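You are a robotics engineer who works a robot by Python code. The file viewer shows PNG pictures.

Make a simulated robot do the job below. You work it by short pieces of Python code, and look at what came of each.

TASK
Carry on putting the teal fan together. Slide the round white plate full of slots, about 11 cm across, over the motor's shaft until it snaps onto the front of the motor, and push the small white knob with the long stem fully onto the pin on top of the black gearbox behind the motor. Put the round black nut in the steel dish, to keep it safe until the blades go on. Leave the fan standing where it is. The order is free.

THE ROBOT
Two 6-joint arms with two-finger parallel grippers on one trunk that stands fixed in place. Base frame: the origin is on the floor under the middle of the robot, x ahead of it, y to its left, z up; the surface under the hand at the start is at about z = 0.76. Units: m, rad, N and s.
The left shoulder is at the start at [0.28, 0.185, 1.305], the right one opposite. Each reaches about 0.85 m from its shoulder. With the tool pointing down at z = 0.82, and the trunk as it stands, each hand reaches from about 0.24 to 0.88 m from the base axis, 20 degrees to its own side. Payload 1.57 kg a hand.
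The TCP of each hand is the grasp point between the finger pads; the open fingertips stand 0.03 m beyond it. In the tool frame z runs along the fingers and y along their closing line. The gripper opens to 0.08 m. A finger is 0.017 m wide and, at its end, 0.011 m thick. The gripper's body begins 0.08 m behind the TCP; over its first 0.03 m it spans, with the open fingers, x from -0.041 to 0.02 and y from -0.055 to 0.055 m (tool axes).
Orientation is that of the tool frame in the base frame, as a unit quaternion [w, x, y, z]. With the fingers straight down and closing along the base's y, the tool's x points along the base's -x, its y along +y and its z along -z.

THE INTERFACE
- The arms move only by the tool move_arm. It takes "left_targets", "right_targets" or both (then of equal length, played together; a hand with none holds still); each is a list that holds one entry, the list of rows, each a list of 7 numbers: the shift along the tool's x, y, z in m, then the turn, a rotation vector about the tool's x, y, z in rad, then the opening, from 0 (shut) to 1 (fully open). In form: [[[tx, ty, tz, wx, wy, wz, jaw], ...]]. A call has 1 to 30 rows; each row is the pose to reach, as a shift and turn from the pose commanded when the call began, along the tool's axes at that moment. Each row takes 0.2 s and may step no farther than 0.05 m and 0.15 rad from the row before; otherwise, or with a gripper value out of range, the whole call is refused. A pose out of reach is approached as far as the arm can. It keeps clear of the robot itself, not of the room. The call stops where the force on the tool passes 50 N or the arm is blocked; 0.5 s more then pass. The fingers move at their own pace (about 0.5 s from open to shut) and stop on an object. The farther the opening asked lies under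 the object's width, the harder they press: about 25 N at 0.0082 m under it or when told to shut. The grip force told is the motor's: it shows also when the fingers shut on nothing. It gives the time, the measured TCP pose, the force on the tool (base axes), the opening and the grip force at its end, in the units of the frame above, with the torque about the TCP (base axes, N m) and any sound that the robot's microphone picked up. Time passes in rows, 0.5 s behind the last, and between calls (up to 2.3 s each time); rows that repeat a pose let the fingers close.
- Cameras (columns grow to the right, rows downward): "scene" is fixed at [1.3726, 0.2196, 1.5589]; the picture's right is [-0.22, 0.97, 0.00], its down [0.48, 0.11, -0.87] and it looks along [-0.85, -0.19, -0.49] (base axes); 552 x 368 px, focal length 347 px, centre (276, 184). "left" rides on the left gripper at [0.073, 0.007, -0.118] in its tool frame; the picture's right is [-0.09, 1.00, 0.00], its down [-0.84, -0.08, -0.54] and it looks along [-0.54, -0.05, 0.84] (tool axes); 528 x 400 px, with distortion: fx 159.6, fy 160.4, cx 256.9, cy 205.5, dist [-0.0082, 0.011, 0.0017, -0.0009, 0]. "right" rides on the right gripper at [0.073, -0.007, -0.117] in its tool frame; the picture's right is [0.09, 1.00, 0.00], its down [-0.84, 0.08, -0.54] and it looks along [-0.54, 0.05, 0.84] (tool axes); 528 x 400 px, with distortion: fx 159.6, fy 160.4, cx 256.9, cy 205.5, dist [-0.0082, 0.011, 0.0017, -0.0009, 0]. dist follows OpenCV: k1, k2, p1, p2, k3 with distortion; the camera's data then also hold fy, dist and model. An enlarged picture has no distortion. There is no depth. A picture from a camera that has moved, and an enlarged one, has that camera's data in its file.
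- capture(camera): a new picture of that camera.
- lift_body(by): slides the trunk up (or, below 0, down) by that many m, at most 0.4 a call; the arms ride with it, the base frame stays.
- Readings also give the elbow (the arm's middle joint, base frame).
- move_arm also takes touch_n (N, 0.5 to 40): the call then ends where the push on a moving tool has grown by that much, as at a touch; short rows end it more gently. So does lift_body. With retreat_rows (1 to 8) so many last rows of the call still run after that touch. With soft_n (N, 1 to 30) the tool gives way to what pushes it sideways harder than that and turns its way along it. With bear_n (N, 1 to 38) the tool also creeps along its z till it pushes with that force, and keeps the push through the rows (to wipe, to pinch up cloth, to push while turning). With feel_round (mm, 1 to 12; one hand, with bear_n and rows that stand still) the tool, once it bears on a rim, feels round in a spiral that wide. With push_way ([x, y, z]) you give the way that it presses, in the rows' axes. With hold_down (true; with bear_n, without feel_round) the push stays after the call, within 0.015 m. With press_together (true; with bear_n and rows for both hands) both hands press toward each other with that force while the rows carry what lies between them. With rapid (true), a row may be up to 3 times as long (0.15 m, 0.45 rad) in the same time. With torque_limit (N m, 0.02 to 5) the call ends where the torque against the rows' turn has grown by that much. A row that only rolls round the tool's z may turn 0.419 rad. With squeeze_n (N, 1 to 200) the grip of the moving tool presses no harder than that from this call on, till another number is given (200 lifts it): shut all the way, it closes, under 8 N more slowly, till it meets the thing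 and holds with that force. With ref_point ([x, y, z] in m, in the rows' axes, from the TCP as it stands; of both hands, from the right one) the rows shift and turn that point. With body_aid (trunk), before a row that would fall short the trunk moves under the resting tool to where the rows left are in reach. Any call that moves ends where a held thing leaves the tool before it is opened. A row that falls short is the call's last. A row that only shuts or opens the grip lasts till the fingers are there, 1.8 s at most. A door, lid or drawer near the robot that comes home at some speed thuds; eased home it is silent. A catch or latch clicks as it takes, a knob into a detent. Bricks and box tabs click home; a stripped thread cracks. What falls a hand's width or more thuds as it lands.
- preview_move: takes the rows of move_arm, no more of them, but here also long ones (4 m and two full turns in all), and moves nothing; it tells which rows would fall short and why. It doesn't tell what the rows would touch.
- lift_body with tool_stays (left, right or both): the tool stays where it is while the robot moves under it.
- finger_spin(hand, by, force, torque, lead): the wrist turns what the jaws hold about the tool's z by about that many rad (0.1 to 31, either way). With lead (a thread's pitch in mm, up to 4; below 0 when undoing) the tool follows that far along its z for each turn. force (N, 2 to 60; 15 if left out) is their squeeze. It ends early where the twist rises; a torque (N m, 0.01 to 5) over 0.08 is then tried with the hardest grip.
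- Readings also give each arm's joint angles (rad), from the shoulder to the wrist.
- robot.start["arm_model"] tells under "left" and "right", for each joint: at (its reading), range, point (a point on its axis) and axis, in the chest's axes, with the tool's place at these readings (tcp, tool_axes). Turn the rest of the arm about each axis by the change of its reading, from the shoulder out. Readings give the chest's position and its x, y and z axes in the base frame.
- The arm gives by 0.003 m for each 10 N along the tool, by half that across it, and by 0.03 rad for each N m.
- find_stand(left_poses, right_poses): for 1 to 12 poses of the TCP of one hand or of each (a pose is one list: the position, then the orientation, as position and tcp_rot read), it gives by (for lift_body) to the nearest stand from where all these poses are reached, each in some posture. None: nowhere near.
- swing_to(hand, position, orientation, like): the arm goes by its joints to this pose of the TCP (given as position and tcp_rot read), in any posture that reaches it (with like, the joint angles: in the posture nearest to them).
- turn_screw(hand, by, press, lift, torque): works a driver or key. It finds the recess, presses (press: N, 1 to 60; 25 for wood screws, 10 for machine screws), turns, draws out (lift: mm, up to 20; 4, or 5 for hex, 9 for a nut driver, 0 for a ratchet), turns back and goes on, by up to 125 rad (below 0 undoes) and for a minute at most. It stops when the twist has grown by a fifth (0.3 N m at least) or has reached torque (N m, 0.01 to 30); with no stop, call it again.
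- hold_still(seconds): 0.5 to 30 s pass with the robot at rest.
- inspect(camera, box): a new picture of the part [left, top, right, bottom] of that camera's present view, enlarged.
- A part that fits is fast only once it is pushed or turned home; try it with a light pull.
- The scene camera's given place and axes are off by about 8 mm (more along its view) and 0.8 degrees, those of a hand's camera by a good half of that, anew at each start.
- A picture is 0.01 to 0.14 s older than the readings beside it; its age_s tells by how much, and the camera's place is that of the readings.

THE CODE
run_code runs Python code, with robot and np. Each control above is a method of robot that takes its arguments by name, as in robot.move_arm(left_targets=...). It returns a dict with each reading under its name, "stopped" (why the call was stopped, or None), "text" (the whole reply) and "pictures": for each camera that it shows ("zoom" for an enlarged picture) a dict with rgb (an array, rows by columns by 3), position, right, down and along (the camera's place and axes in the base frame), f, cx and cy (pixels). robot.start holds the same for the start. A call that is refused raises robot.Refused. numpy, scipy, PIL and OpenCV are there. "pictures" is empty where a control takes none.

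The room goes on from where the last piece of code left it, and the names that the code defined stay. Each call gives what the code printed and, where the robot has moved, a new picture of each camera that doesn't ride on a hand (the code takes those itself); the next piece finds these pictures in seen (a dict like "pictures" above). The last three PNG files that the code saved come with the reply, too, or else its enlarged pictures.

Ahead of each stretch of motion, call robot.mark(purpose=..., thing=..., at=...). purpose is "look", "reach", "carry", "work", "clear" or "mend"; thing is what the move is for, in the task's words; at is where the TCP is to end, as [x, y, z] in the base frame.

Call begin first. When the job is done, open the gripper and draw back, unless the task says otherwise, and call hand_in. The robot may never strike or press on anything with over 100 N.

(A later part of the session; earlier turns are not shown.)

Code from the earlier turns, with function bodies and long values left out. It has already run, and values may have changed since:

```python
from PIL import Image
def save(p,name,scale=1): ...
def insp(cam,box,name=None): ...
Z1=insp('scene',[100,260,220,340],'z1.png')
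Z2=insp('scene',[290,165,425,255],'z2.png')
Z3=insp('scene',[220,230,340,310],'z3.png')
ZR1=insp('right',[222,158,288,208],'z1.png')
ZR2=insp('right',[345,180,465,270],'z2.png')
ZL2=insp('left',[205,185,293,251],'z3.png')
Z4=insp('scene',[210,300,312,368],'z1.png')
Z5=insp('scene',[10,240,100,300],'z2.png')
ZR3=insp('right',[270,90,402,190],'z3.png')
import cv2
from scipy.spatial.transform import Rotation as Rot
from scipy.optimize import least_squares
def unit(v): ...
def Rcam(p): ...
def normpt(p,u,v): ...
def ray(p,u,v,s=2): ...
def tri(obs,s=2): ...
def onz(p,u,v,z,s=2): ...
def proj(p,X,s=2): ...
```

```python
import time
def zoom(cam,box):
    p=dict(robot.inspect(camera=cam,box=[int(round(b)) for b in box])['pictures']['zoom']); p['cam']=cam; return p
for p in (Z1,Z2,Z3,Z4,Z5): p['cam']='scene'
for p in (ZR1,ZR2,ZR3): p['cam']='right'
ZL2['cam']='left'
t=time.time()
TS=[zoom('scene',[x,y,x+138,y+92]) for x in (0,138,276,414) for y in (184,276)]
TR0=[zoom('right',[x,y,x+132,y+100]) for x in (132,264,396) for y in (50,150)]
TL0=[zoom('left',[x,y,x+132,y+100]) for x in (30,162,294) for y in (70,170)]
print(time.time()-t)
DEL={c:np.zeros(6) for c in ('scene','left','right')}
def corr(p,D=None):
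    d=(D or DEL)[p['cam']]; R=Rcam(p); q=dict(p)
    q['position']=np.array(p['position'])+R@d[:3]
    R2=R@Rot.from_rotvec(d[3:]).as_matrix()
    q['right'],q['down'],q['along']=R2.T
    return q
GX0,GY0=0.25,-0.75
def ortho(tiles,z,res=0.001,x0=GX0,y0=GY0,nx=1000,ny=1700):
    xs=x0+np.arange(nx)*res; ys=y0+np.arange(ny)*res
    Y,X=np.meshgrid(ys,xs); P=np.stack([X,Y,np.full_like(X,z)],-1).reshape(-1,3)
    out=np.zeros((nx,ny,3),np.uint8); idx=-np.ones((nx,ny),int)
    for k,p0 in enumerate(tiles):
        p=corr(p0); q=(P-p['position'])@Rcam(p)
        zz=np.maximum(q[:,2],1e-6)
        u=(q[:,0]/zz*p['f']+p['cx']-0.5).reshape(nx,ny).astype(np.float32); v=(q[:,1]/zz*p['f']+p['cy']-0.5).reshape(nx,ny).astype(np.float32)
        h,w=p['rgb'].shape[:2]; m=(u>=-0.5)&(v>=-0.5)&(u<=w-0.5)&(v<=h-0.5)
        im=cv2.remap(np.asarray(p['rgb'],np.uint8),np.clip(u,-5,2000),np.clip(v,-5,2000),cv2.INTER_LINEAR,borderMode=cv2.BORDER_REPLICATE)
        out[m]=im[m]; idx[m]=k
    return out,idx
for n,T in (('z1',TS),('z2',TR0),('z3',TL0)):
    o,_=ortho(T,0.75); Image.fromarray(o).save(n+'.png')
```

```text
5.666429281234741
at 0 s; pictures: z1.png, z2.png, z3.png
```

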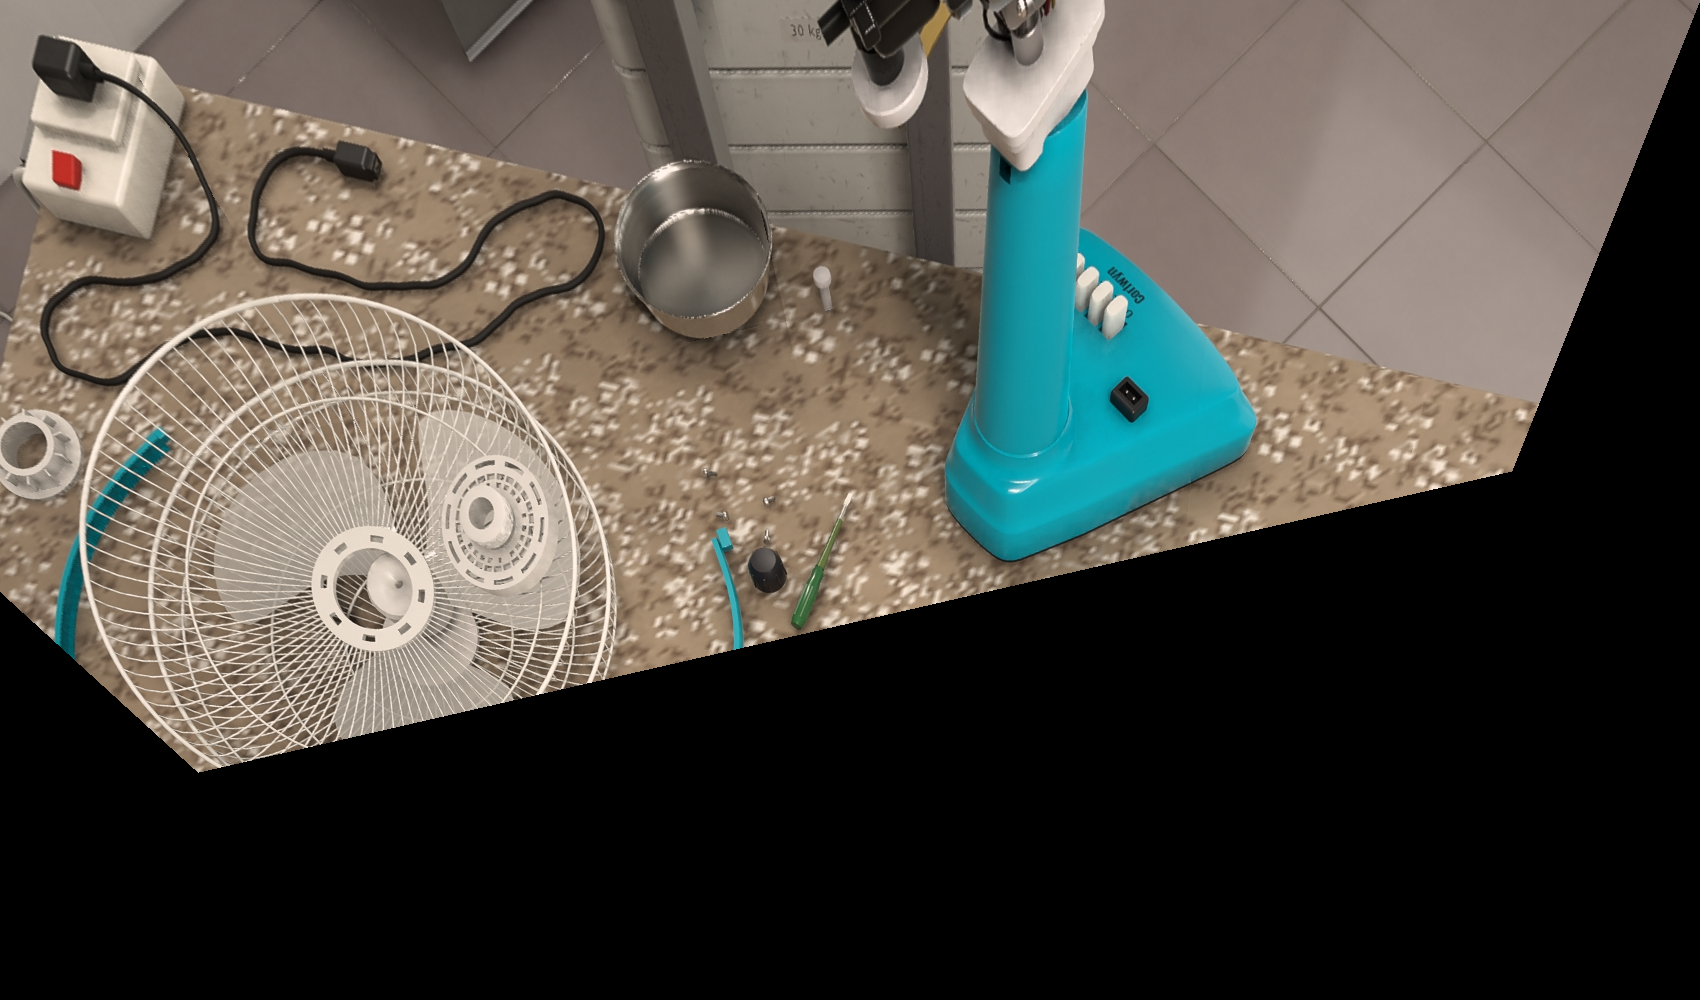

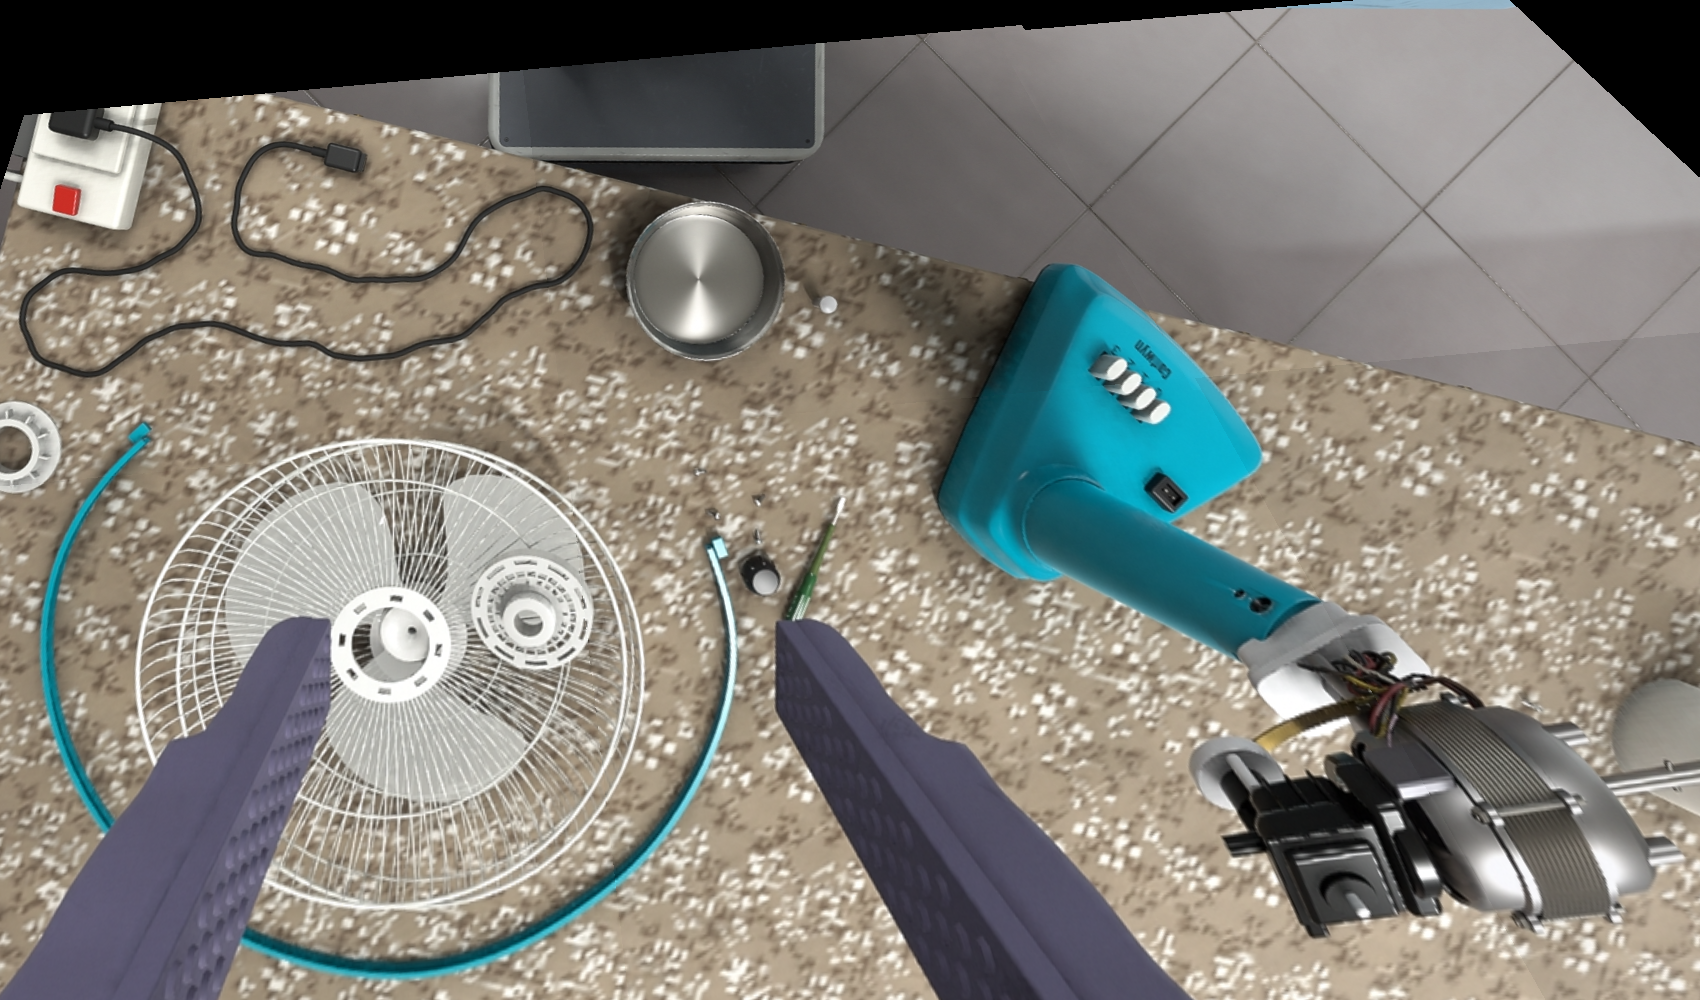

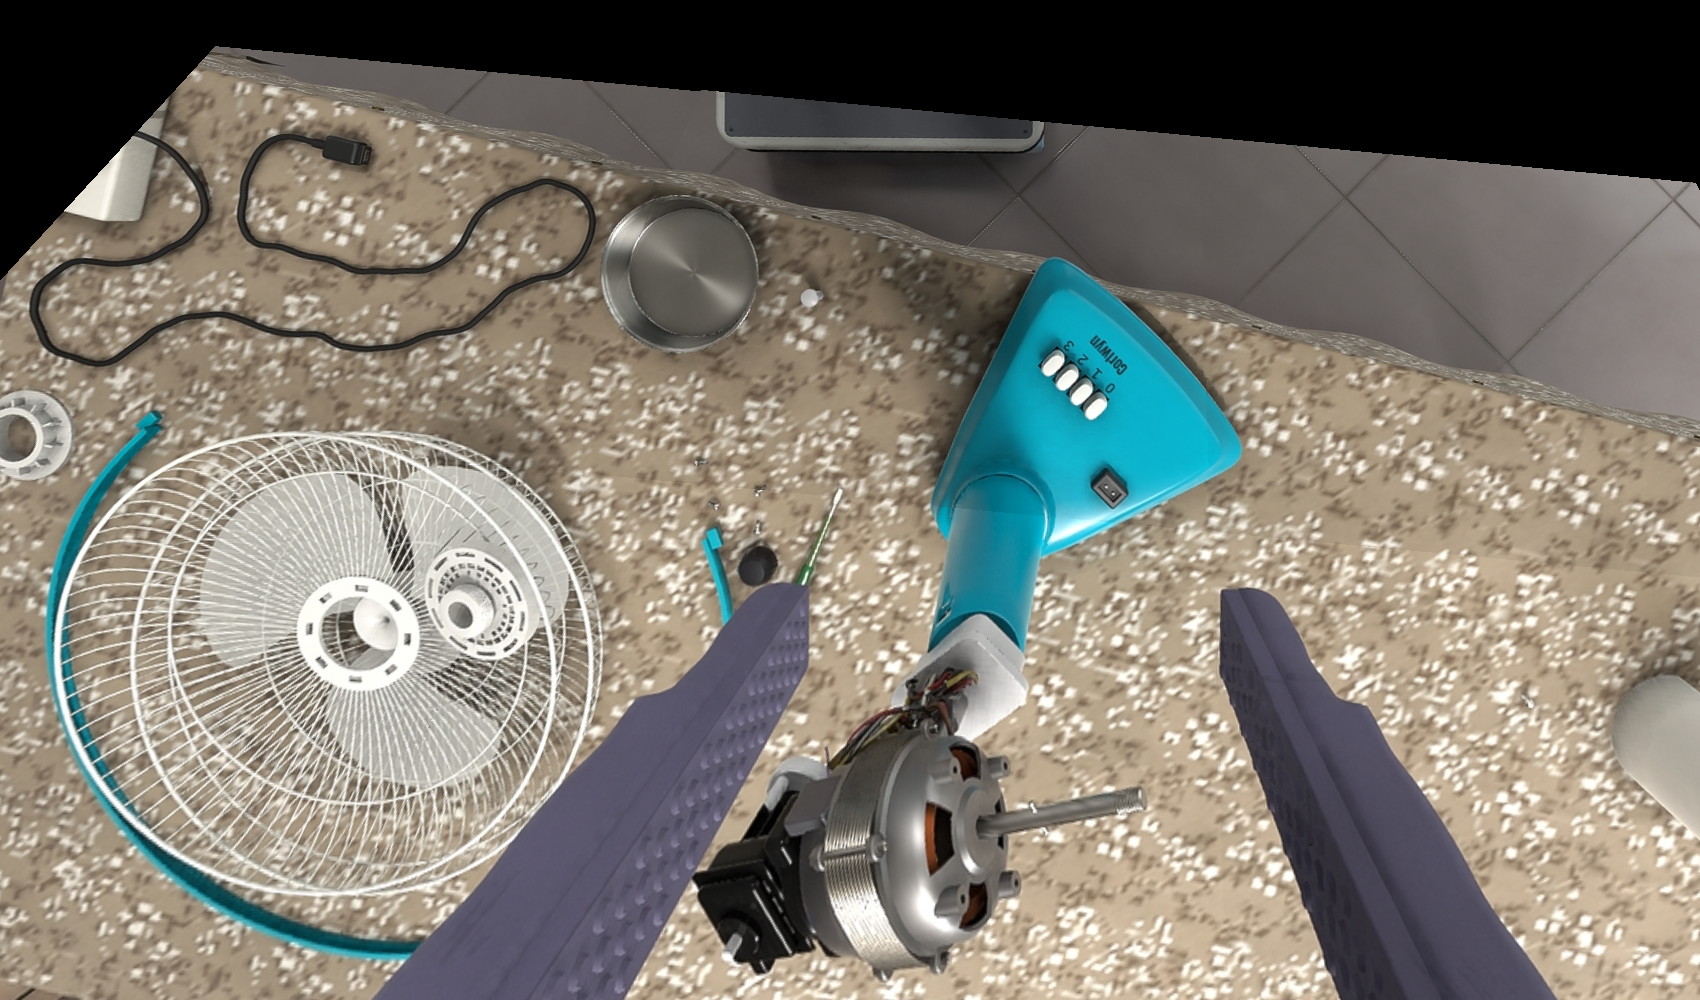

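```python
def prep(o):
    g=cv2.cvtColor(o,cv2.COLOR_RGB2GRAY).astype(np.float32)
    return cv2.GaussianBlur(g,(0,0),1.0)-cv2.GaussianBlur(g,(0,0),8)
def tabmask(o):
    hsv=cv2.cvtColor(o,cv2.COLOR_RGB2HSV)
    return ((hsv[...,0]>8)&(hsv[...,0]<28)&(hsv[...,1]>35)&(hsv[...,2]>45)).astype(np.float32)
def match(TA,TB,z,sr=20,hp=16,step=28,thr=0.85):
    oa,ia=ortho(TA,z); ob,ib=ortho(TB,z); ga,gb=prep(oa),prep(ob); ma,mb=tabmask(oa),tabmask(ob); out=[]
    for r in range(sr+hp,ga.shape[0]-sr-hp,step):
        for c in range(sr+hp,ga.shape[1]-sr-hp,step):
            sl=np.s_[r-hp:r+hp+1,c-hp:c+hp+1]
            if ia[sl].min()<0 or ib[sl].min()<0 or ma[sl].mean()<0.55 or mb[sl].mean()<0.55 or ga[sl].std()<6: continue
            m=cv2.matchTemplate(gb[r-hp-sr:r+hp+sr+1,c-hp-sr:c+hp+sr+1],ga[sl],cv2.TM_CCOEFF_NORMED)
            i,j=np.unravel_index(m.argmax(),m.shape)
            if m[i,j]<thr or i in(0,2*sr) or j in(0,2*sr): continue
            di=0.5*(m[i-1,j]-m[i+1,j])/(m[i-1,j]-2*m[i,j]+m[i+1,j]); dj=0.5*(m[i,j-1]-m[i,j+1])/(m[i,j-1]-2*m[i,j]+m[i,j+1])
            r2,c2=r+i-sr+di,c+j-sr+dj
            kb=ib[int(round(r2)),int(round(c2))]
            if kb<0: continue
            pa,pb=TA[ia[r,c]],TB[kb]
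            ua=proj(corr(pa),[GX0+r*.001,GY0+c*.001,z]); ub=proj(corr(pb),[GX0+r2*.001,GY0+c2*.001,z])
            out.append(((pa,ua[0],ua[1]),(pb,ub[0],ub[1])))
    return out
CAMS=['scene','left','right']
def pack(obs):
    return (np.array([CAMS.index(o[0]['cam']) for o in obs]),np.array([o[0]['position'] for o in obs],float),np.array([Rcam(o[0]) for o in obs]),np.array([unit(normpt(o[0],o[1]/2,o[2]/2)) for o in obs]))
def rays(pk,x):
    ci,o,R,n=pk; D=x[:18].reshape(3,6)
    dR=Rot.from_rotvec(D[:,3:]).as_matrix()[ci]
    return o+np.einsum('nij,nj->ni',R,D[ci,:3]),np.einsum('nij,njk,nk->ni',R,dR,n)
def bundle(M,PTS,extra=None,z0=0.75):
    pa=pack([m[0] for m in M]); pb=pack([m[1] for m in M]); pp=[pack(o) for o in PTS]
    sig=np.r_[[.005,.005,.009],[.009]*3,[.003]*3,[.005]*3,[.003]*3,[.005]*3]
    def res(x,parts=False):
        z=x[18]
        o,d=rays(pa,x); A=o+d*((z-o[:,2])/d[:,2])[:,None]
        o,d=rays(pb,x); B=o+d*((z-o[:,2])/d[:,2])[:,None]
        r1=(A-B)[:,:2]; r2=[]
        for k in pp:
            o,d=rays(k,x); Ms=np.eye(3)-d[:,:,None]*d[:,None,:]
            X=np.linalg.solve(Ms.sum(0),np.einsum('nij,nj->i',Ms,o)); r2.append(np.einsum('nij,nj->ni',Ms,X-o).ravel())
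        r2=np.concatenate(r2) if r2 else np.zeros(0)
        if parts: return r1,r2
        a=r1.ravel()/0.0005; a=np.sign(a)*np.sqrt(np.log1p(a*a))
        return np.r_[a,r2/0.0005,x[:18]/sig,extra(x) if extra else []]
    x0=np.r_[np.concatenate([DEL[c] for c in CAMS]),z0]
    s=least_squares(res,x0,x_scale=0.005)
    r1,r2=res(s.x,True)
    sd=np.sqrt(np.diag(np.linalg.inv(s.jac.T@s.jac)))
    print('n',len(M),'med',np.median(np.linalg.norm(r1,axis=1)),'pts rms',np.sqrt((r2**2).mean()) if len(r2) else 0,'z',s.x[18],sd[18])
    for i,c in enumerate(CAMS): DEL[c]=s.x[6*i:6*i+6]; print(c,DEL[c],sd[6*i:6*i+6])
    return s.x[18]
M0=match(TS,TR0,.75)+match(TS,TL0,.75)+match(TL0,TR0,.75)
PT={'tip':[(Z2,980,163),(ZR2,948,340),(ZL2,908,343)],'pin':[(Z2,192,328),(ZR2,240,461),(ZL2,170,628)],'knob':[(Z3,640,351),(ZR3,426,292)],'nut':[(Z4,405,419),(ZR3,212,719)],'boss':[(Z1,547,422),(ZR1,510,403)],'xpin':[(Z2,802,250),(ZR2,731,366),(ZL2,724,412)],'post2':[(Z2,675,178),(ZL2,577,521),(ZR2,674,426)],'post1':[(Z2,746,352),(ZL2,674,491)]}
ZT=bundle(M0,list(PT.values()))
def tric(obs): return tri([(corr(p),u,v) for p,u,v in obs])
for k,o in PT.items(): print(k,*tric(o))
```

```text
n 934 med 0.00019293441240753398 pts rms 0.00025027476587336997 z 0.7602878149325676 0.00480238567262873
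scene [-0.0024 -0.0034  0.0139  0.0065 -0.0047  0.0082] [0.0028 0.0029 0.0047 0.0003 0.0024 0.0013]
left [-0.0005  0.0013 -0.0005 -0.0063 -0.0038 -0.0055] [0.0025 0.0022 0.002  0.0002 0.0015 0.0023]
right [0.0018 0.0002 0.0017 0.0026 0.0012 0.0012] [0.0026 0.0022 0.0021 0.0002 0.0015 0.0023]
tip [0.7138 0.3358 1.2138] [0.0008 0.0007 0.001 ]
pin [0.7989 0.1558 1.1945] [0.0003 0.0002 0.0004]
knob [0.5497 0.0649 0.7906] [0.0002 0.0002]
nut [0.8155 0.0067 0.7819] [0.0005 0.0005]
boss [ 0.8222 -0.2218  0.8528] [0.0001 0.0001]
xpin [0.7399 0.2956 1.199 ] [0.0002 0.0004 0.0004]
post2 [0.7502 0.2626 1.2208] [0.0003 0.0004 0.0001]
post1 [0.7716 0.2825 1.188 ] [0.0003 0.0003]
at 0 s; pictures: none, as the robot has not moved
```

```python
def basis(n):
    n=unit(n); a=unit(np.cross(n,[0,0,1.]) if abs(n[2])<0.9 else np.cross(n,[1.,0,0])); return a,np.cross(n,a)
def circ(c,n,r,N=60):
    a,b=basis(n); t=np.linspace(0,2*np.pi,N+1); return c+r*(np.outer(np.cos(t),a)+np.outer(np.sin(t),b))
def onplane(p,u,v,c,n):
    o,d=ray(corr(p),u,v); return o+d*((c-o)@n)/(d@n)
def draw(p,curves,name,s=2,pts=()):
    im=np.array(Image.fromarray(np.asarray(p['rgb'],np.uint8)).resize((p['rgb'].shape[1]*s,p['rgb'].shape[0]*s),Image.LANCZOS))
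    for C in curves:
        uv=proj(corr(p),C,s); cv2.polylines(im,[np.round((uv-0.5)*16).astype(np.int32)],False,(255,0,0),1,cv2.LINE_AA,4)
    for X in pts:
        uv=proj(corr(p),X,s); cv2.drawMarker(im,(int(uv[0]),int(uv[1])),(0,255,0),cv2.MARKER_CROSS,12,1)
    Image.fromarray(im).save(name)
rim=[(Z1,u,v) for u,v in [(379,530),(395,455),(460,365),(550,312),(650,290),(720,305),(757,380),(740,480),(670,566),(570,620),(480,634),(410,610)]]+[(ZR1,u,v) for u,v in [(352,345),(385,265),(500,223),(600,243),(670,310),(693,400),(660,480),(545,524),(440,500),(375,435)]]
bo=[(Z1,u,v) for u,v in [(470,450),(500,390),(580,352),(627,395),(595,460),(520,493)]]+[(ZR1,u,v) for u,v in [(439,392),(500,337),(560,357),(581,412),(520,467),(462,447)]]
ho=[(Z1,u,v) for u,v in [(502,438),(565,381),(591,408),(530,463)]]+[(ZR1,u,v) for u,v in [(469,397),(505,365),(552,408),(515,439)]]
def rs(x):
    c=x[:3]; n=unit([x[3],x[4],1]); h,R,rb,rh=x[5:]
    return [np.linalg.norm(onplane(*o,c-h*n,n)-(c-h*n))-R for o in rim]+[np.linalg.norm(onplane(*o,c,n)-c)-rb for o in bo]+[np.linalg.norm(onplane(*o,c,n)-c)-rh for o in ho]
s=least_squares(rs,[0.822,-0.222,0.853,0,-0.2,0.015,0.055,0.022,0.012],x_scale=0.01)
print(s.x,np.std(s.fun))
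BC=s.x[:3]; BN=unit([s.x[3],s.x[4],1]); BH,PR,BR,HR=s.x[5:]
print(BN,np.degrees(np.arccos(BN[2])))
cv=[circ(BC,BN,BR),circ(BC,BN,HR),circ(BC-BH*BN,BN,PR),circ(BC-(BH+0.012)*BN,BN,PR)]
ZL1=zoom('left',[138,180,182,213])
draw(Z1,cv,'z1.png');draw(ZR1,cv,'z2.png');draw(ZL1,cv,'z3.png')
```

```text
[ 0.8222 -0.2212  0.8532  0.1438 -0.156   0.0151  0.0551  0.0228  0.013 ] 0.0007005048067794929
[ 0.1406 -0.1526  0.9782] 11.978957822708317
at 0 s; pictures: z1.png, z2.png, z3.png
```

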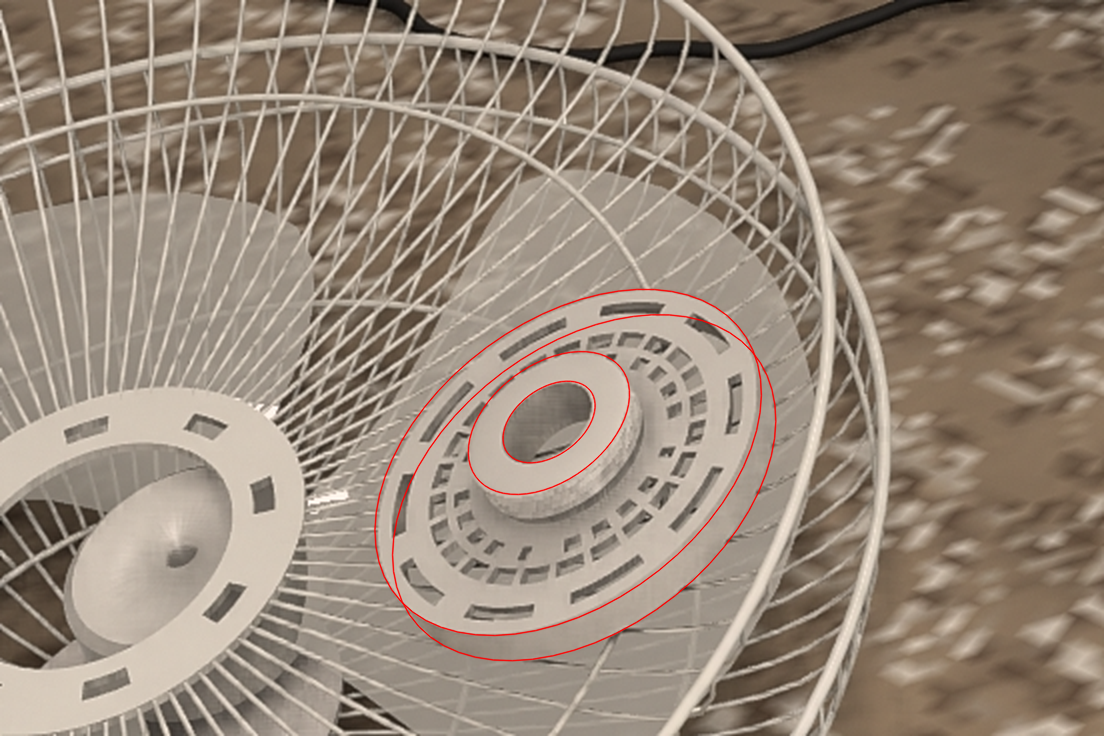

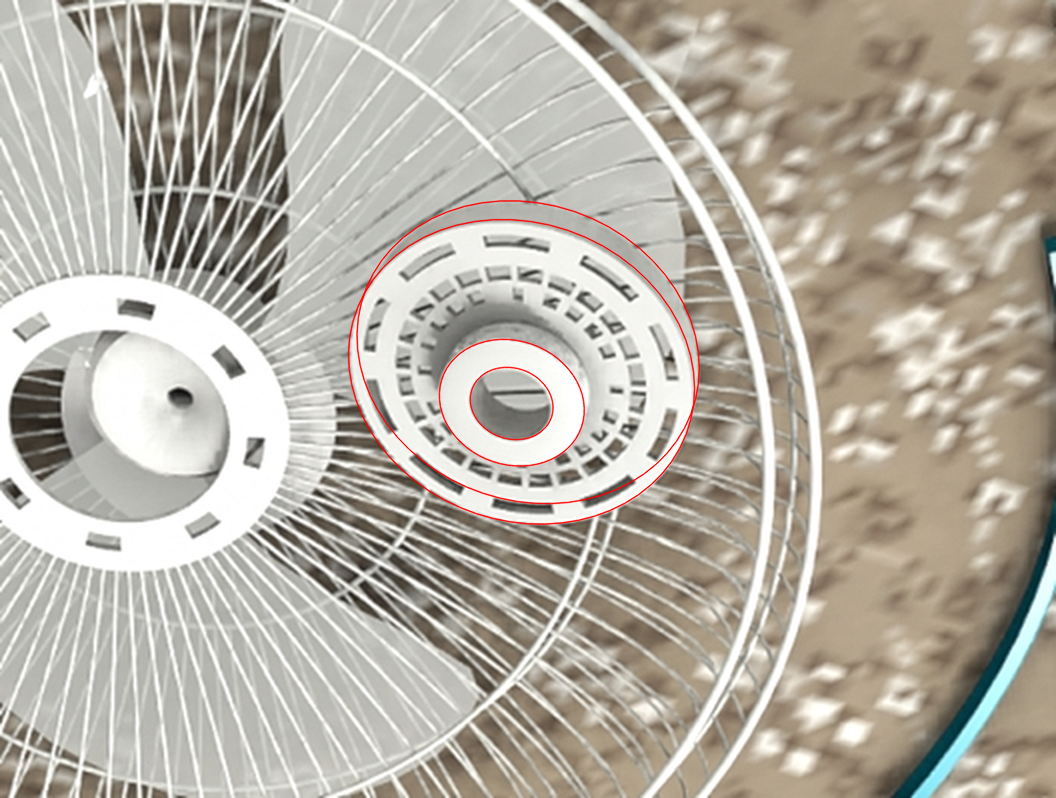

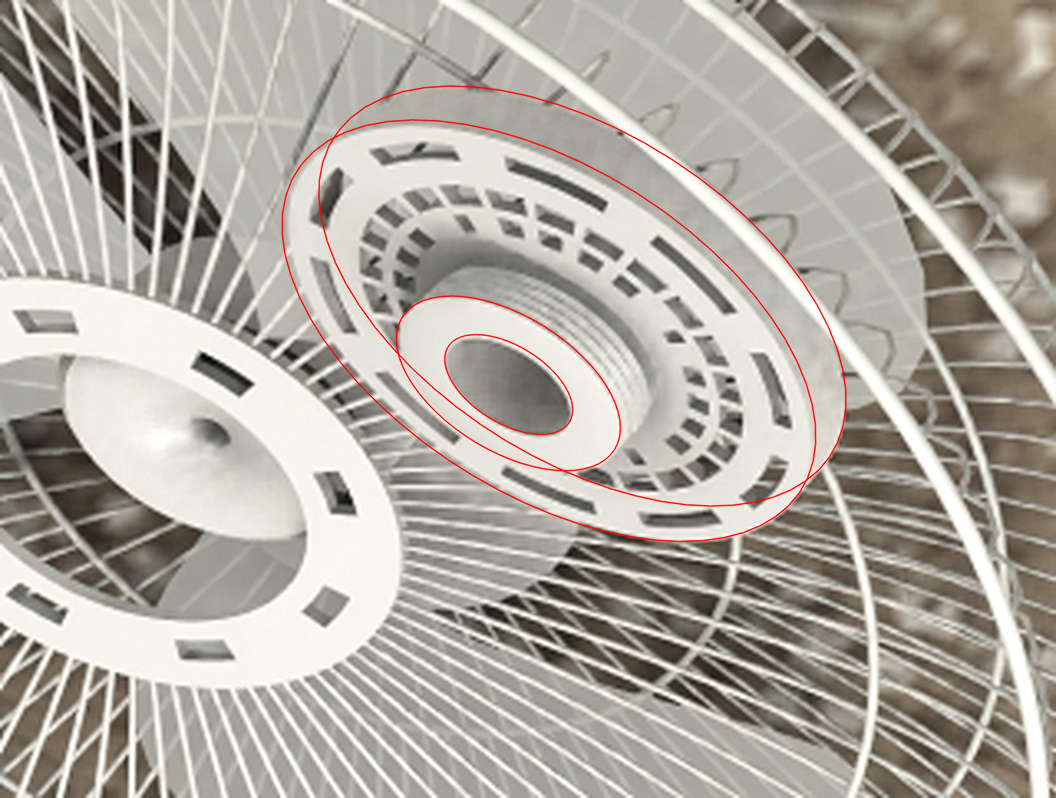

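```python
AM=robot.start['arm_model']; CH0=np.array(robot.start['chest position'])
def fk(h,q,cz,allp=False):
    m=AM[h]; R=np.eye(3); t=np.zeros(3); pts=[]
    for i in range(7):
        p=np.array(m['point'][i]); a=np.array(m['axis'][i]); pts.append(R@p+t)
        if np.linalg.norm(a)<.5: continue
        Ri=Rot.from_rotvec(unit(a)*(q[i]-m['at'][i])).as_matrix()
        t=t+R@(p-Ri@p); R=R@Ri
    ch=np.array([CH0[0],CH0[1],cz])
    P=R@np.array(m['tcp'])+t+ch; RT=R@np.array(m['tool_axes']).T
    return (P,RT,np.array(pts)+ch) if allp else (P,RT)
IDX=[0,1,3,4,5,6]
def ik(h,P,RT,cz,q0=None,n=1):
    rg=np.array(AM[h]['range'])[IDX]; sols=[]
    rng=np.random.default_rng(0)
    for k in range(n):
        x0=np.array(q0 if q0 is not None else AM[h]['at'])[IDX] if k==0 else rng.uniform(rg[:,0],rg[:,1])
        def f(x):
            q=np.zeros(7);q[IDX]=x;p,R=fk(h,q,cz); return np.r_[p-P,0.2*Rot.from_matrix(R@RT.T).as_rotvec()]
        s=least_squares(f,np.clip(x0,rg[:,0]+1e-3,rg[:,1]-1e-3),bounds=(rg[:,0],rg[:,1]),max_nfev=60)
        q=np.zeros(7);q[IDX]=s.x; sols.append((np.linalg.norm(s.fun),q))
    return sols[0] if n==1 else sols
def frame(z,x=None,y=None):
    z=unit(z)
    if x is not None: x=unit(np.array(x,float)-z*np.dot(x,z)); y=np.cross(z,x)
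    else: y=unit(np.array(y,float)-z*np.dot(y,z)); x=np.cross(y,z)
    return np.array([x,y,z]).T
def quat(R): q=Rot.from_matrix(R).as_quat(); return [float(q[3]),float(q[0]),float(q[1]),float(q[2])]
def qmat(q): return Rot.from_quat([q[1],q[2],q[3],q[0]]).as_matrix()
# shaft axis from line images
def line3(obs):
    N=[];b=[]
    for p,a,c in obs:
        o,d1=ray(corr(p),*a);_,d2=ray(corr(p),*c); n=unit(np.cross(d1,d2));N.append(n);b.append(n@o)
    N=np.array(N); U,S,Vt=np.linalg.svd(N); return Vt[-1],S
SL=[(Z2,(690,269),(980,163)),(ZR2,(642,354),(948,340)),(ZL2,(603,411),(908,343))]
ax,S=line3(SL); ax*=np.sign(ax[1]); print(ax,S,np.degrees(np.arcsin(ax[2])))
m=AM['left']; P=np.array(m['point']); print(np.linalg.norm(P[3]-P[1]),np.linalg.norm(P[5]-P[3]))
sh=np.array([0.279,0.1843])
dirh=unit(np.r_[BC[:2]-sh,0])
for th in [0,10,20,25,30,35,40]:
    R0=frame(-BN,x=-dirh); R=R0@Rot.from_rotvec([0,-np.radians(th),0]).as_matrix()
    tcp=BC-0.009*BN-0.027*R[:,2]; w=tcp-0.225*R[:,2]
    print(th,R[:,2],tcp,w,np.linalg.norm(w[:2]-sh),robot.find_stand(left_poses=[list(map(float,tcp))+quat(R)])['text'][:200])
```

```text
[-0.3805  0.8794  0.2861] [1.4142 1.     0.0045] 16.622873740759648
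0.3305190312221068 0.2935264553664627
0 [-0.1406  0.1526 -0.9782] [ 0.8247 -0.2239  0.8708] [ 0.8564 -0.2583  1.0909] 0.7274959217013979 by: None
10 [-0.0014  0.0497 -0.9988] [ 0.821  -0.2211  0.8713] [ 0.8213 -0.2323  1.0961] 0.6838823913609419 by: None
20 [ 0.1378 -0.0547 -0.989 ] [ 0.8172 -0.2183  0.8711] [ 0.7862 -0.206   1.0936] 0.640028696901574 by: None
25 [ 0.2061 -0.1065 -0.9727] [ 0.8154 -0.2169  0.8706] [ 0.769  -0.193   1.0895] 0.6184288047799662 by: None
30 [ 0.2728 -0.1574 -0.9491] [ 0.8136 -0.2156  0.87  ] [ 0.7522 -0.1801  1.0835] 0.5972666809181879 by: None
35 [ 0.3375 -0.2072 -0.9182] [ 0.8118 -0.2142  0.8692] [ 0.7359 -0.1676  1.0758] 0.5767033503278545 by: -0.2
40 [ 0.3996 -0.2554 -0.8804] [ 0.8102 -0.2129  0.8681] [ 0.7203 -0.1554  1.0662] 0.5568953104134322 by: -0.2
at 0 s; pictures: scene
```

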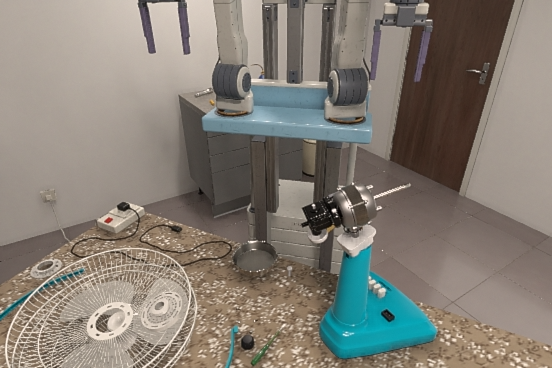

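```python
TIP=tric(PT['tip'])[0]; AX=ax.copy(); LAT=unit(np.cross(AX,[0,0,1])); UP=np.cross(LAT,AX)
MF=np.array([AX,LAT,UP]); print(MF)
def mf(X): return MF@(X-TIP)*1000
for k in ['pin','xpin','post1','post2']: print(k,mf(tric(PT[k])[0]))
for k,o in {'stub':[(Z2,95,496),(ZR2,105,380)],'post3':[(ZR2,657,293),(ZL2,534,326)],'gbcorner':[(Z2,96,351),(ZR2,154,374),(ZL2,74,525)],'gbcorner2':[(Z2,333,418),(ZL2,321,607)]}.items():
    X,e=tric(o); print(k,X,mf(X),e)
pp=tric(PT['post2'])[0]
for uv in [(534,326),(632,312),(674,491),(577,521)]: print('post',mf(onplane(ZL2,*uv,pp,AX)))
for uv in [(690,269),(200,357),(535,590),(225,620)]: print('mid',uv,mf(onplane(Z2,*uv,TIP,LAT)))
def face(p,c,n,xdir,half=0.06,N=500):
    a=unit(np.array(xdir,float)-n*np.dot(xdir,n)); b=np.cross(n,a); t=np.linspace(-half,half,N)
    A,B=np.meshgrid(t,-t); P=c+A[...,None]*a+B[...,None]*b
    uv=proj(corr(p),P.reshape(-1,3),1).reshape(N,N,2).astype(np.float32)-0.5
    return cv2.remap(np.asarray(p['rgb'],np.uint8),uv[...,0],uv[...,1],cv2.INTER_CUBIC)
Z1b=zoom('scene',[120,284,198,336]); ZR1b=zoom('right',[234,165,278,198])
Image.fromarray(np.hstack([face(p,BC-BH*BN,BN,[1,0,0]) for p in (Z1b,ZR1b,ZL1)])).save('z1.png')
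ZF=zoom('scene',[340,0,475,90]);save(ZF,'z2.png',2)
ZF2=zoom('left',[190,165,330,271]);save(ZF2,'z3.png',2)
```

```text
[[-0.3805  0.8794  0.2861]
 [ 0.9178  0.3971 -0.    ]
 [ 0.1136 -0.2625  0.9582]]
pin [-196.1704    6.6327   38.4321]
xpin [-49.5702   7.988   -0.6799]
post1 [-76.2454  31.8807  -4.1861]
post2 [-76.283    4.3819  30.0761]
stub [0.8028 0.1343 1.1457] [-230.5162    1.7152   -2.2424] [0.0003 0.0003]
post3 [0.7153 0.2557 1.196 ] [-76.0722 -30.4387   4.1044] [0.0002 0.0002]
gbcorner [0.7811 0.1301 1.1723] [-218.366   -19.8691   21.8854] [0.0011 0.0021 0.0017]
gbcorner2 [0.8083 0.1901 1.1806] [-173.5564   28.8942   17.1502] [0.0001 0.0001]
post [-76.283  -30.0992   3.9979]
post [-76.283   -3.2801 -29.888 ]
post [-76.283   31.4669  -3.8231]
post [-76.283    3.9661  30.6145]
mid (690, 269) [-74.9321   0.      -0.8493]
mid (200, 357) [-195.7493    0.       25.0507]
mid (535, 590) [-130.2103    0.      -82.025 ]
mid (225, 620) [-209.0063    0.      -55.3288]
at 0 s; pictures: z1.png, z2.png, z3.png
```

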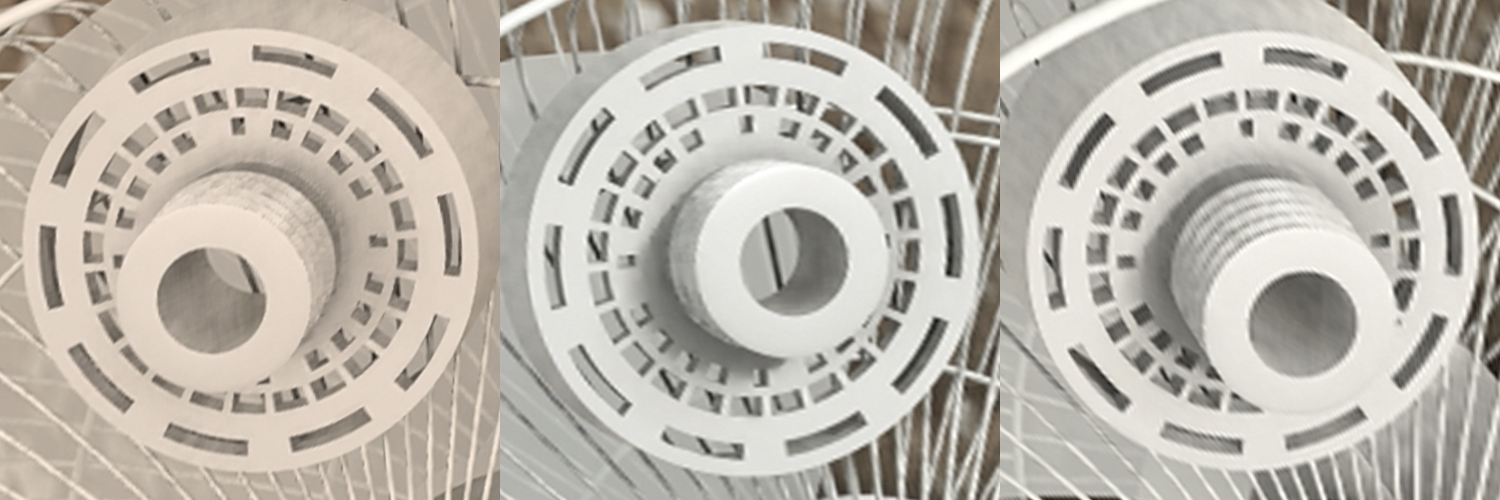

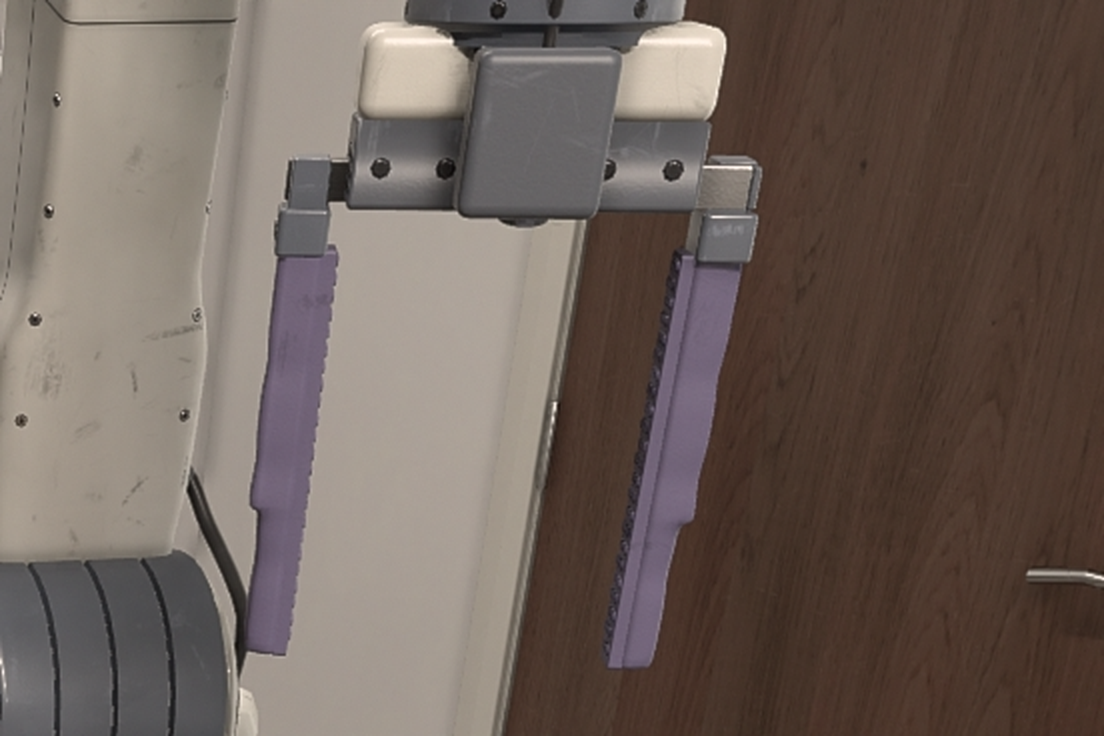

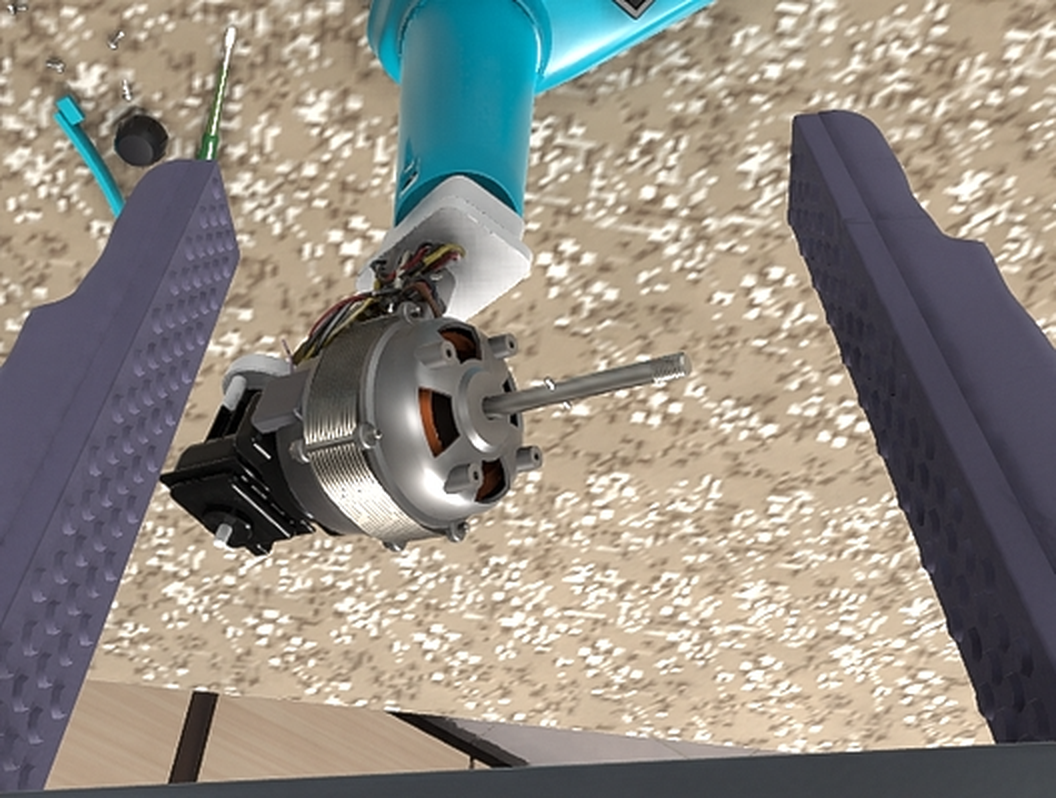

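```python
S0=robot.start
def pose(r,h): return np.array(r[h+'_position']),qmat(r[h+'_tcp_rot'])
PL,RL=pose(S0,'left')
for uv,y in [((218,161),-.04),((240,253),-.04),((793,117),.04),((788,215),.04)]:
    print(RL.T@(onplane(ZF2,*uv,PL+0.03*RL[:,2],RL[:,2])-PL))
for uv in [(287,655),(606,667),(649,667),(247,652)]:
    print('scene',RL.T@(onplane(ZF,*uv,PL-0.007*RL[:,0],RL[:,0])-PL))
rl=np.radians(7); PINAX=UP*np.cos(rl)+LAT*np.sin(rl); LATH=np.cross(AX,PINAX); print(PINAX,LATH)
pa=unit(np.array([1.,0,0])-BN*BN[0]); pb=np.cross(BN,pa)
def pdir(deg): return pa*np.cos(np.radians(deg))+pb*np.sin(np.radians(deg))
RP=frame(BN,x=pdir(17))   # plate frame, origin boss top
def grasp(phi,th,flip,gap=0.0015,u=0.0015):
    d=pdir(phi); t=np.radians(th); z=-(BN*np.cos(t)+d*np.sin(t)); R=frame(z,x=-d if flip else d)
    side=unit(d-z*(d@z)); corner=BC-(BH-gap)*BN+u*d
    return corner-0.008*side-0.03*z,R
CZ=1.105
for flip in (1,0):
  for phi in (120,128,143,158,166):
    P,R=grasp(phi,35,flip)
    best=[ik('left',P,R,CZ,[-0.6,1.2,0,0.9,0,1.0,j]) for j in ((-2.7,2.7) if flip else (0,))]
    e,q=min(best,key=lambda t:t[0]); w=P-0.225*R[:,2]
    print('flip',flip,'phi',phi,round(e,4),q,np.linalg.norm(w[:2]-sh).round(3))
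    if e>1e-3: continue
    for k in range(4):
        RF=frame(AX,x=Rot.from_rotvec(AX*k*np.pi/2).apply(PINAX)); T=RF@RP.T
        dd=T@pdir(phi)
        if dd@UP<-0.5 or dd@LAT>0.75: continue
        for off in (0.05,-0.06):
            P2=TIP+off*AX+T@(P-BC); R2=T@R
            ss=[ik('left',P2,R2,CZ,[0.7,0.3,0,1.3,j5,1.6,j7]) for j5 in(-1,1) for j7 in (-2,0,2)]
            e2,q2=min(ss,key=lambda t:t[0]+1e-4*np.abs(t[1]-q).sum())
            print('     k',k,'lean',(MF@dd).round(2),off,round(e2,4),q2.round(2))
```

```text
[ 0.0037 -0.0388  0.03  ]
[-0.011  -0.0389  0.03  ]
[0.0034 0.0394 0.03  ]
[-0.0116  0.0393  0.03  ]
scene [-0.007  -0.04    0.0365]
scene [-0.007   0.0411  0.0363]
scene [-0.007   0.0517  0.0359]
scene [-0.007  -0.0504  0.0361]
[ 0.2246 -0.2122  0.9511] [ 0.8971  0.4261 -0.1168]
flip 1 phi 120 0.0 [-0.5633  1.2154  0.      0.8563  0.3206  0.7462  2.481 ] 0.593
     k 2 lean [ 0.   -0.94  0.34] 0.05 0.0 [0.94 0.2  0.   1.8  1.21 1.31 2.9 ]
     k 2 lean [ 0.   -0.94  0.34] -0.06 0.0 [0.67 0.12 0.   2.02 1.37 1.04 2.83]
     k 3 lean [0.   0.34 0.94] 0.05 0.0136 [ 0.73  0.67  0.    0.78  0.66  2.01 -1.47]
     k 3 lean [0.   0.34 0.94] -0.06 0.0 [ 0.53  0.62  0.    0.98  0.67  1.83 -1.39]
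flip 1 phi 128 0.0 [-0.5942  1.1809  0.      0.9294  0.2118  0.6599  2.7004] 0.586
     k 2 lean [-0.   -0.88  0.47] 0.05 0.0 [ 0.92  0.2   0.    1.74 -2.03 -1.3  -0.04]
     k 2 lean [-0.   -0.88  0.47] -0.06 0.0 [ 0.65  0.11  0.    1.96 -1.9  -1.02 -0.07]
     k 3 lean [0.   0.47 0.88] 0.05 0.0265 [ 0.73  0.67  0.    0.81  0.67  2.01 -1.37]
     k 3 lean [0.   0.47 0.88] -0.06 0.0 [ 0.53  0.7   0.    0.86  0.7   1.93 -1.25]
flip 1 phi 143 0.0064 [-0.6698  1.1554  0.      0.9911 -0.1368  0.5888 -3.002 ] 0.58
flip 1 phi 158 0.0 [-0.7189  1.1921  0.      0.9156 -0.3441  0.6865 -2.5948] 0.587
     k 2 lean [ 0.   -0.53  0.85] 0.05 0.0 [ 0.83  0.29  0.    1.44  0.8   1.45 -2.46]
     k 2 lean [ 0.   -0.53  0.85] -0.06 0.0 [ 0.58  0.2   0.    1.66  0.84  1.17 -2.4 ]
flip 1 phi 166 0.0 [-0.7491  1.2333  0.      0.8334 -0.4342  0.7829 -2.3964] 0.595
     k 1 lean [-0.   -0.91 -0.41] 0.05 0.0 [ 1.    0.38  0.    1.91 -1.61 -1.59 -1.23]
     k 1 lean [-0.   -0.91 -0.41] -0.06 0.0 [ 0.75  0.33  0.    2.14 -1.41 -1.43 -1.41]
     k 2 lean [-0.   -0.41  0.91] 0.05 0.0 [ 0.81  0.34  0.    1.34  0.74  1.53 -2.29]
     k 2 lean [-0.   -0.41  0.91] -0.06 0.0 [ 0.57  0.25  0.    1.57  0.77  1.26 -2.21]
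flip 0 phi 120 0.0 [-0.5632  1.2155  0.      0.8562  0.3206  0.7463 -0.6606] 0.593
     k 2 lean [ 0.   -0.94  0.34] 0.05 0.0 [ 0.94  0.2   0.    1.8   1.21  1.31 -0.24]
     k 2 lean [ 0.   -0.94  0.34] -0.06 0.0 [ 0.67  0.12  0.    2.02  1.37  1.04 -0.31]
     k 3 lean [0.   0.34 0.94] 0.05 0.0136 [0.73 0.67 0.   0.78 0.66 2.01 1.67]
     k 3 lean [0.   0.34 0.94] -0.06 0.0 [0.53 0.62 0.   0.98 0.67 1.83 1.75]
flip 0 phi 128 0.0 [-0.5942  1.181   0.      0.9293  0.2118  0.6599 -0.4413] 0.586
     k 2 lean [-0.   -0.88  0.47] 0.05 0.0 [ 0.92  0.2   0.    1.74  1.11  1.3  -0.04]
     k 2 lean [-0.   -0.88  0.47] -0.06 0.0 [ 0.65  0.11  0.    1.96  1.24  1.02 -0.08]
     k 3 lean [0.   0.47 0.88] 0.05 0.0264 [0.73 0.67 0.   0.81 0.67 2.01 1.78]
     k 3 lean [0.   0.47 0.88] -0.06 0.0 [0.53 0.7  0.   0.86 0.7  1.93 1.89]
flip 0 phi 143 0.0 [-0.6568  1.1603  0.      0.9763 -0.0766  0.6013  0.064 ] 0.58
     k 2 lean [-0.   -0.73  0.68] 0.05 0.0 [0.87 0.22 0.   1.61 0.95 1.34 0.33]
     k 2 lean [-0.   -0.73  0.68] -0.06 0.0 [0.61 0.14 0.   1.83 1.02 1.06 0.36]
     k 3 lean [0.   0.68 0.73] 0.05 0.049 [0.74 0.68 0.   0.87 0.72 2.01 1.98]
     k 3 lean [0.   0.68 0.73] -0.06 0.0127 [0.54 0.76 0.   0.82 0.77 2.01 2.12]
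flip 0 phi 158 0.0 [-0.7188  1.1921  0.      0.9157 -0.3441  0.6865  0.5468] 0.587
     k 2 lean [ 0.   -0.53  0.85] 0.05 0.0 [0.83 0.29 0.   1.44 0.8  1.45 0.68]
     k 2 lean [ 0.   -0.53  0.85] -0.06 0.0 [0.58 0.2  0.   1.66 0.84 1.17 0.75]
flip 0 phi 166 0.0 [-0.7491  1.2332  0.      0.8335 -0.4343  0.7828  0.7451] 0.595
     k 1 lean [-0.   -0.91 -0.41] 0.05 0.0 [ 1.    0.38  0.    1.91 -1.61 -1.59  1.91]
     k 1 lean [-0.   -0.91 -0.41] -0.06 0.0 [ 0.75  0.33  0.    2.14 -1.41 -1.43  1.73]
     k 2 lean [-0.   -0.41  0.91] 0.05 0.0 [0.81 0.34 0.   1.34 0.74 1.53 0.85]
     k 2 lean [-0.   -0.41  0.91] -0.06 0.0 [0.57 0.25 0.   1.57 0.77 1.26 0.93]
at 0 s; pictures: none, as the robot has not moved
```

```python
ZF3=zoom('right',[190,165,330,271]);save(ZF3,'z1.png',2)
ZF4=zoom('scene',[125,10,215,70]);save(ZF4,'z2.png',2)
ZF5=zoom('scene',[350,40,440,100]);save(ZF5,'z3.png',2)
```

```text
at 0 s; pictures: z1.png, z2.png, z3.png
```

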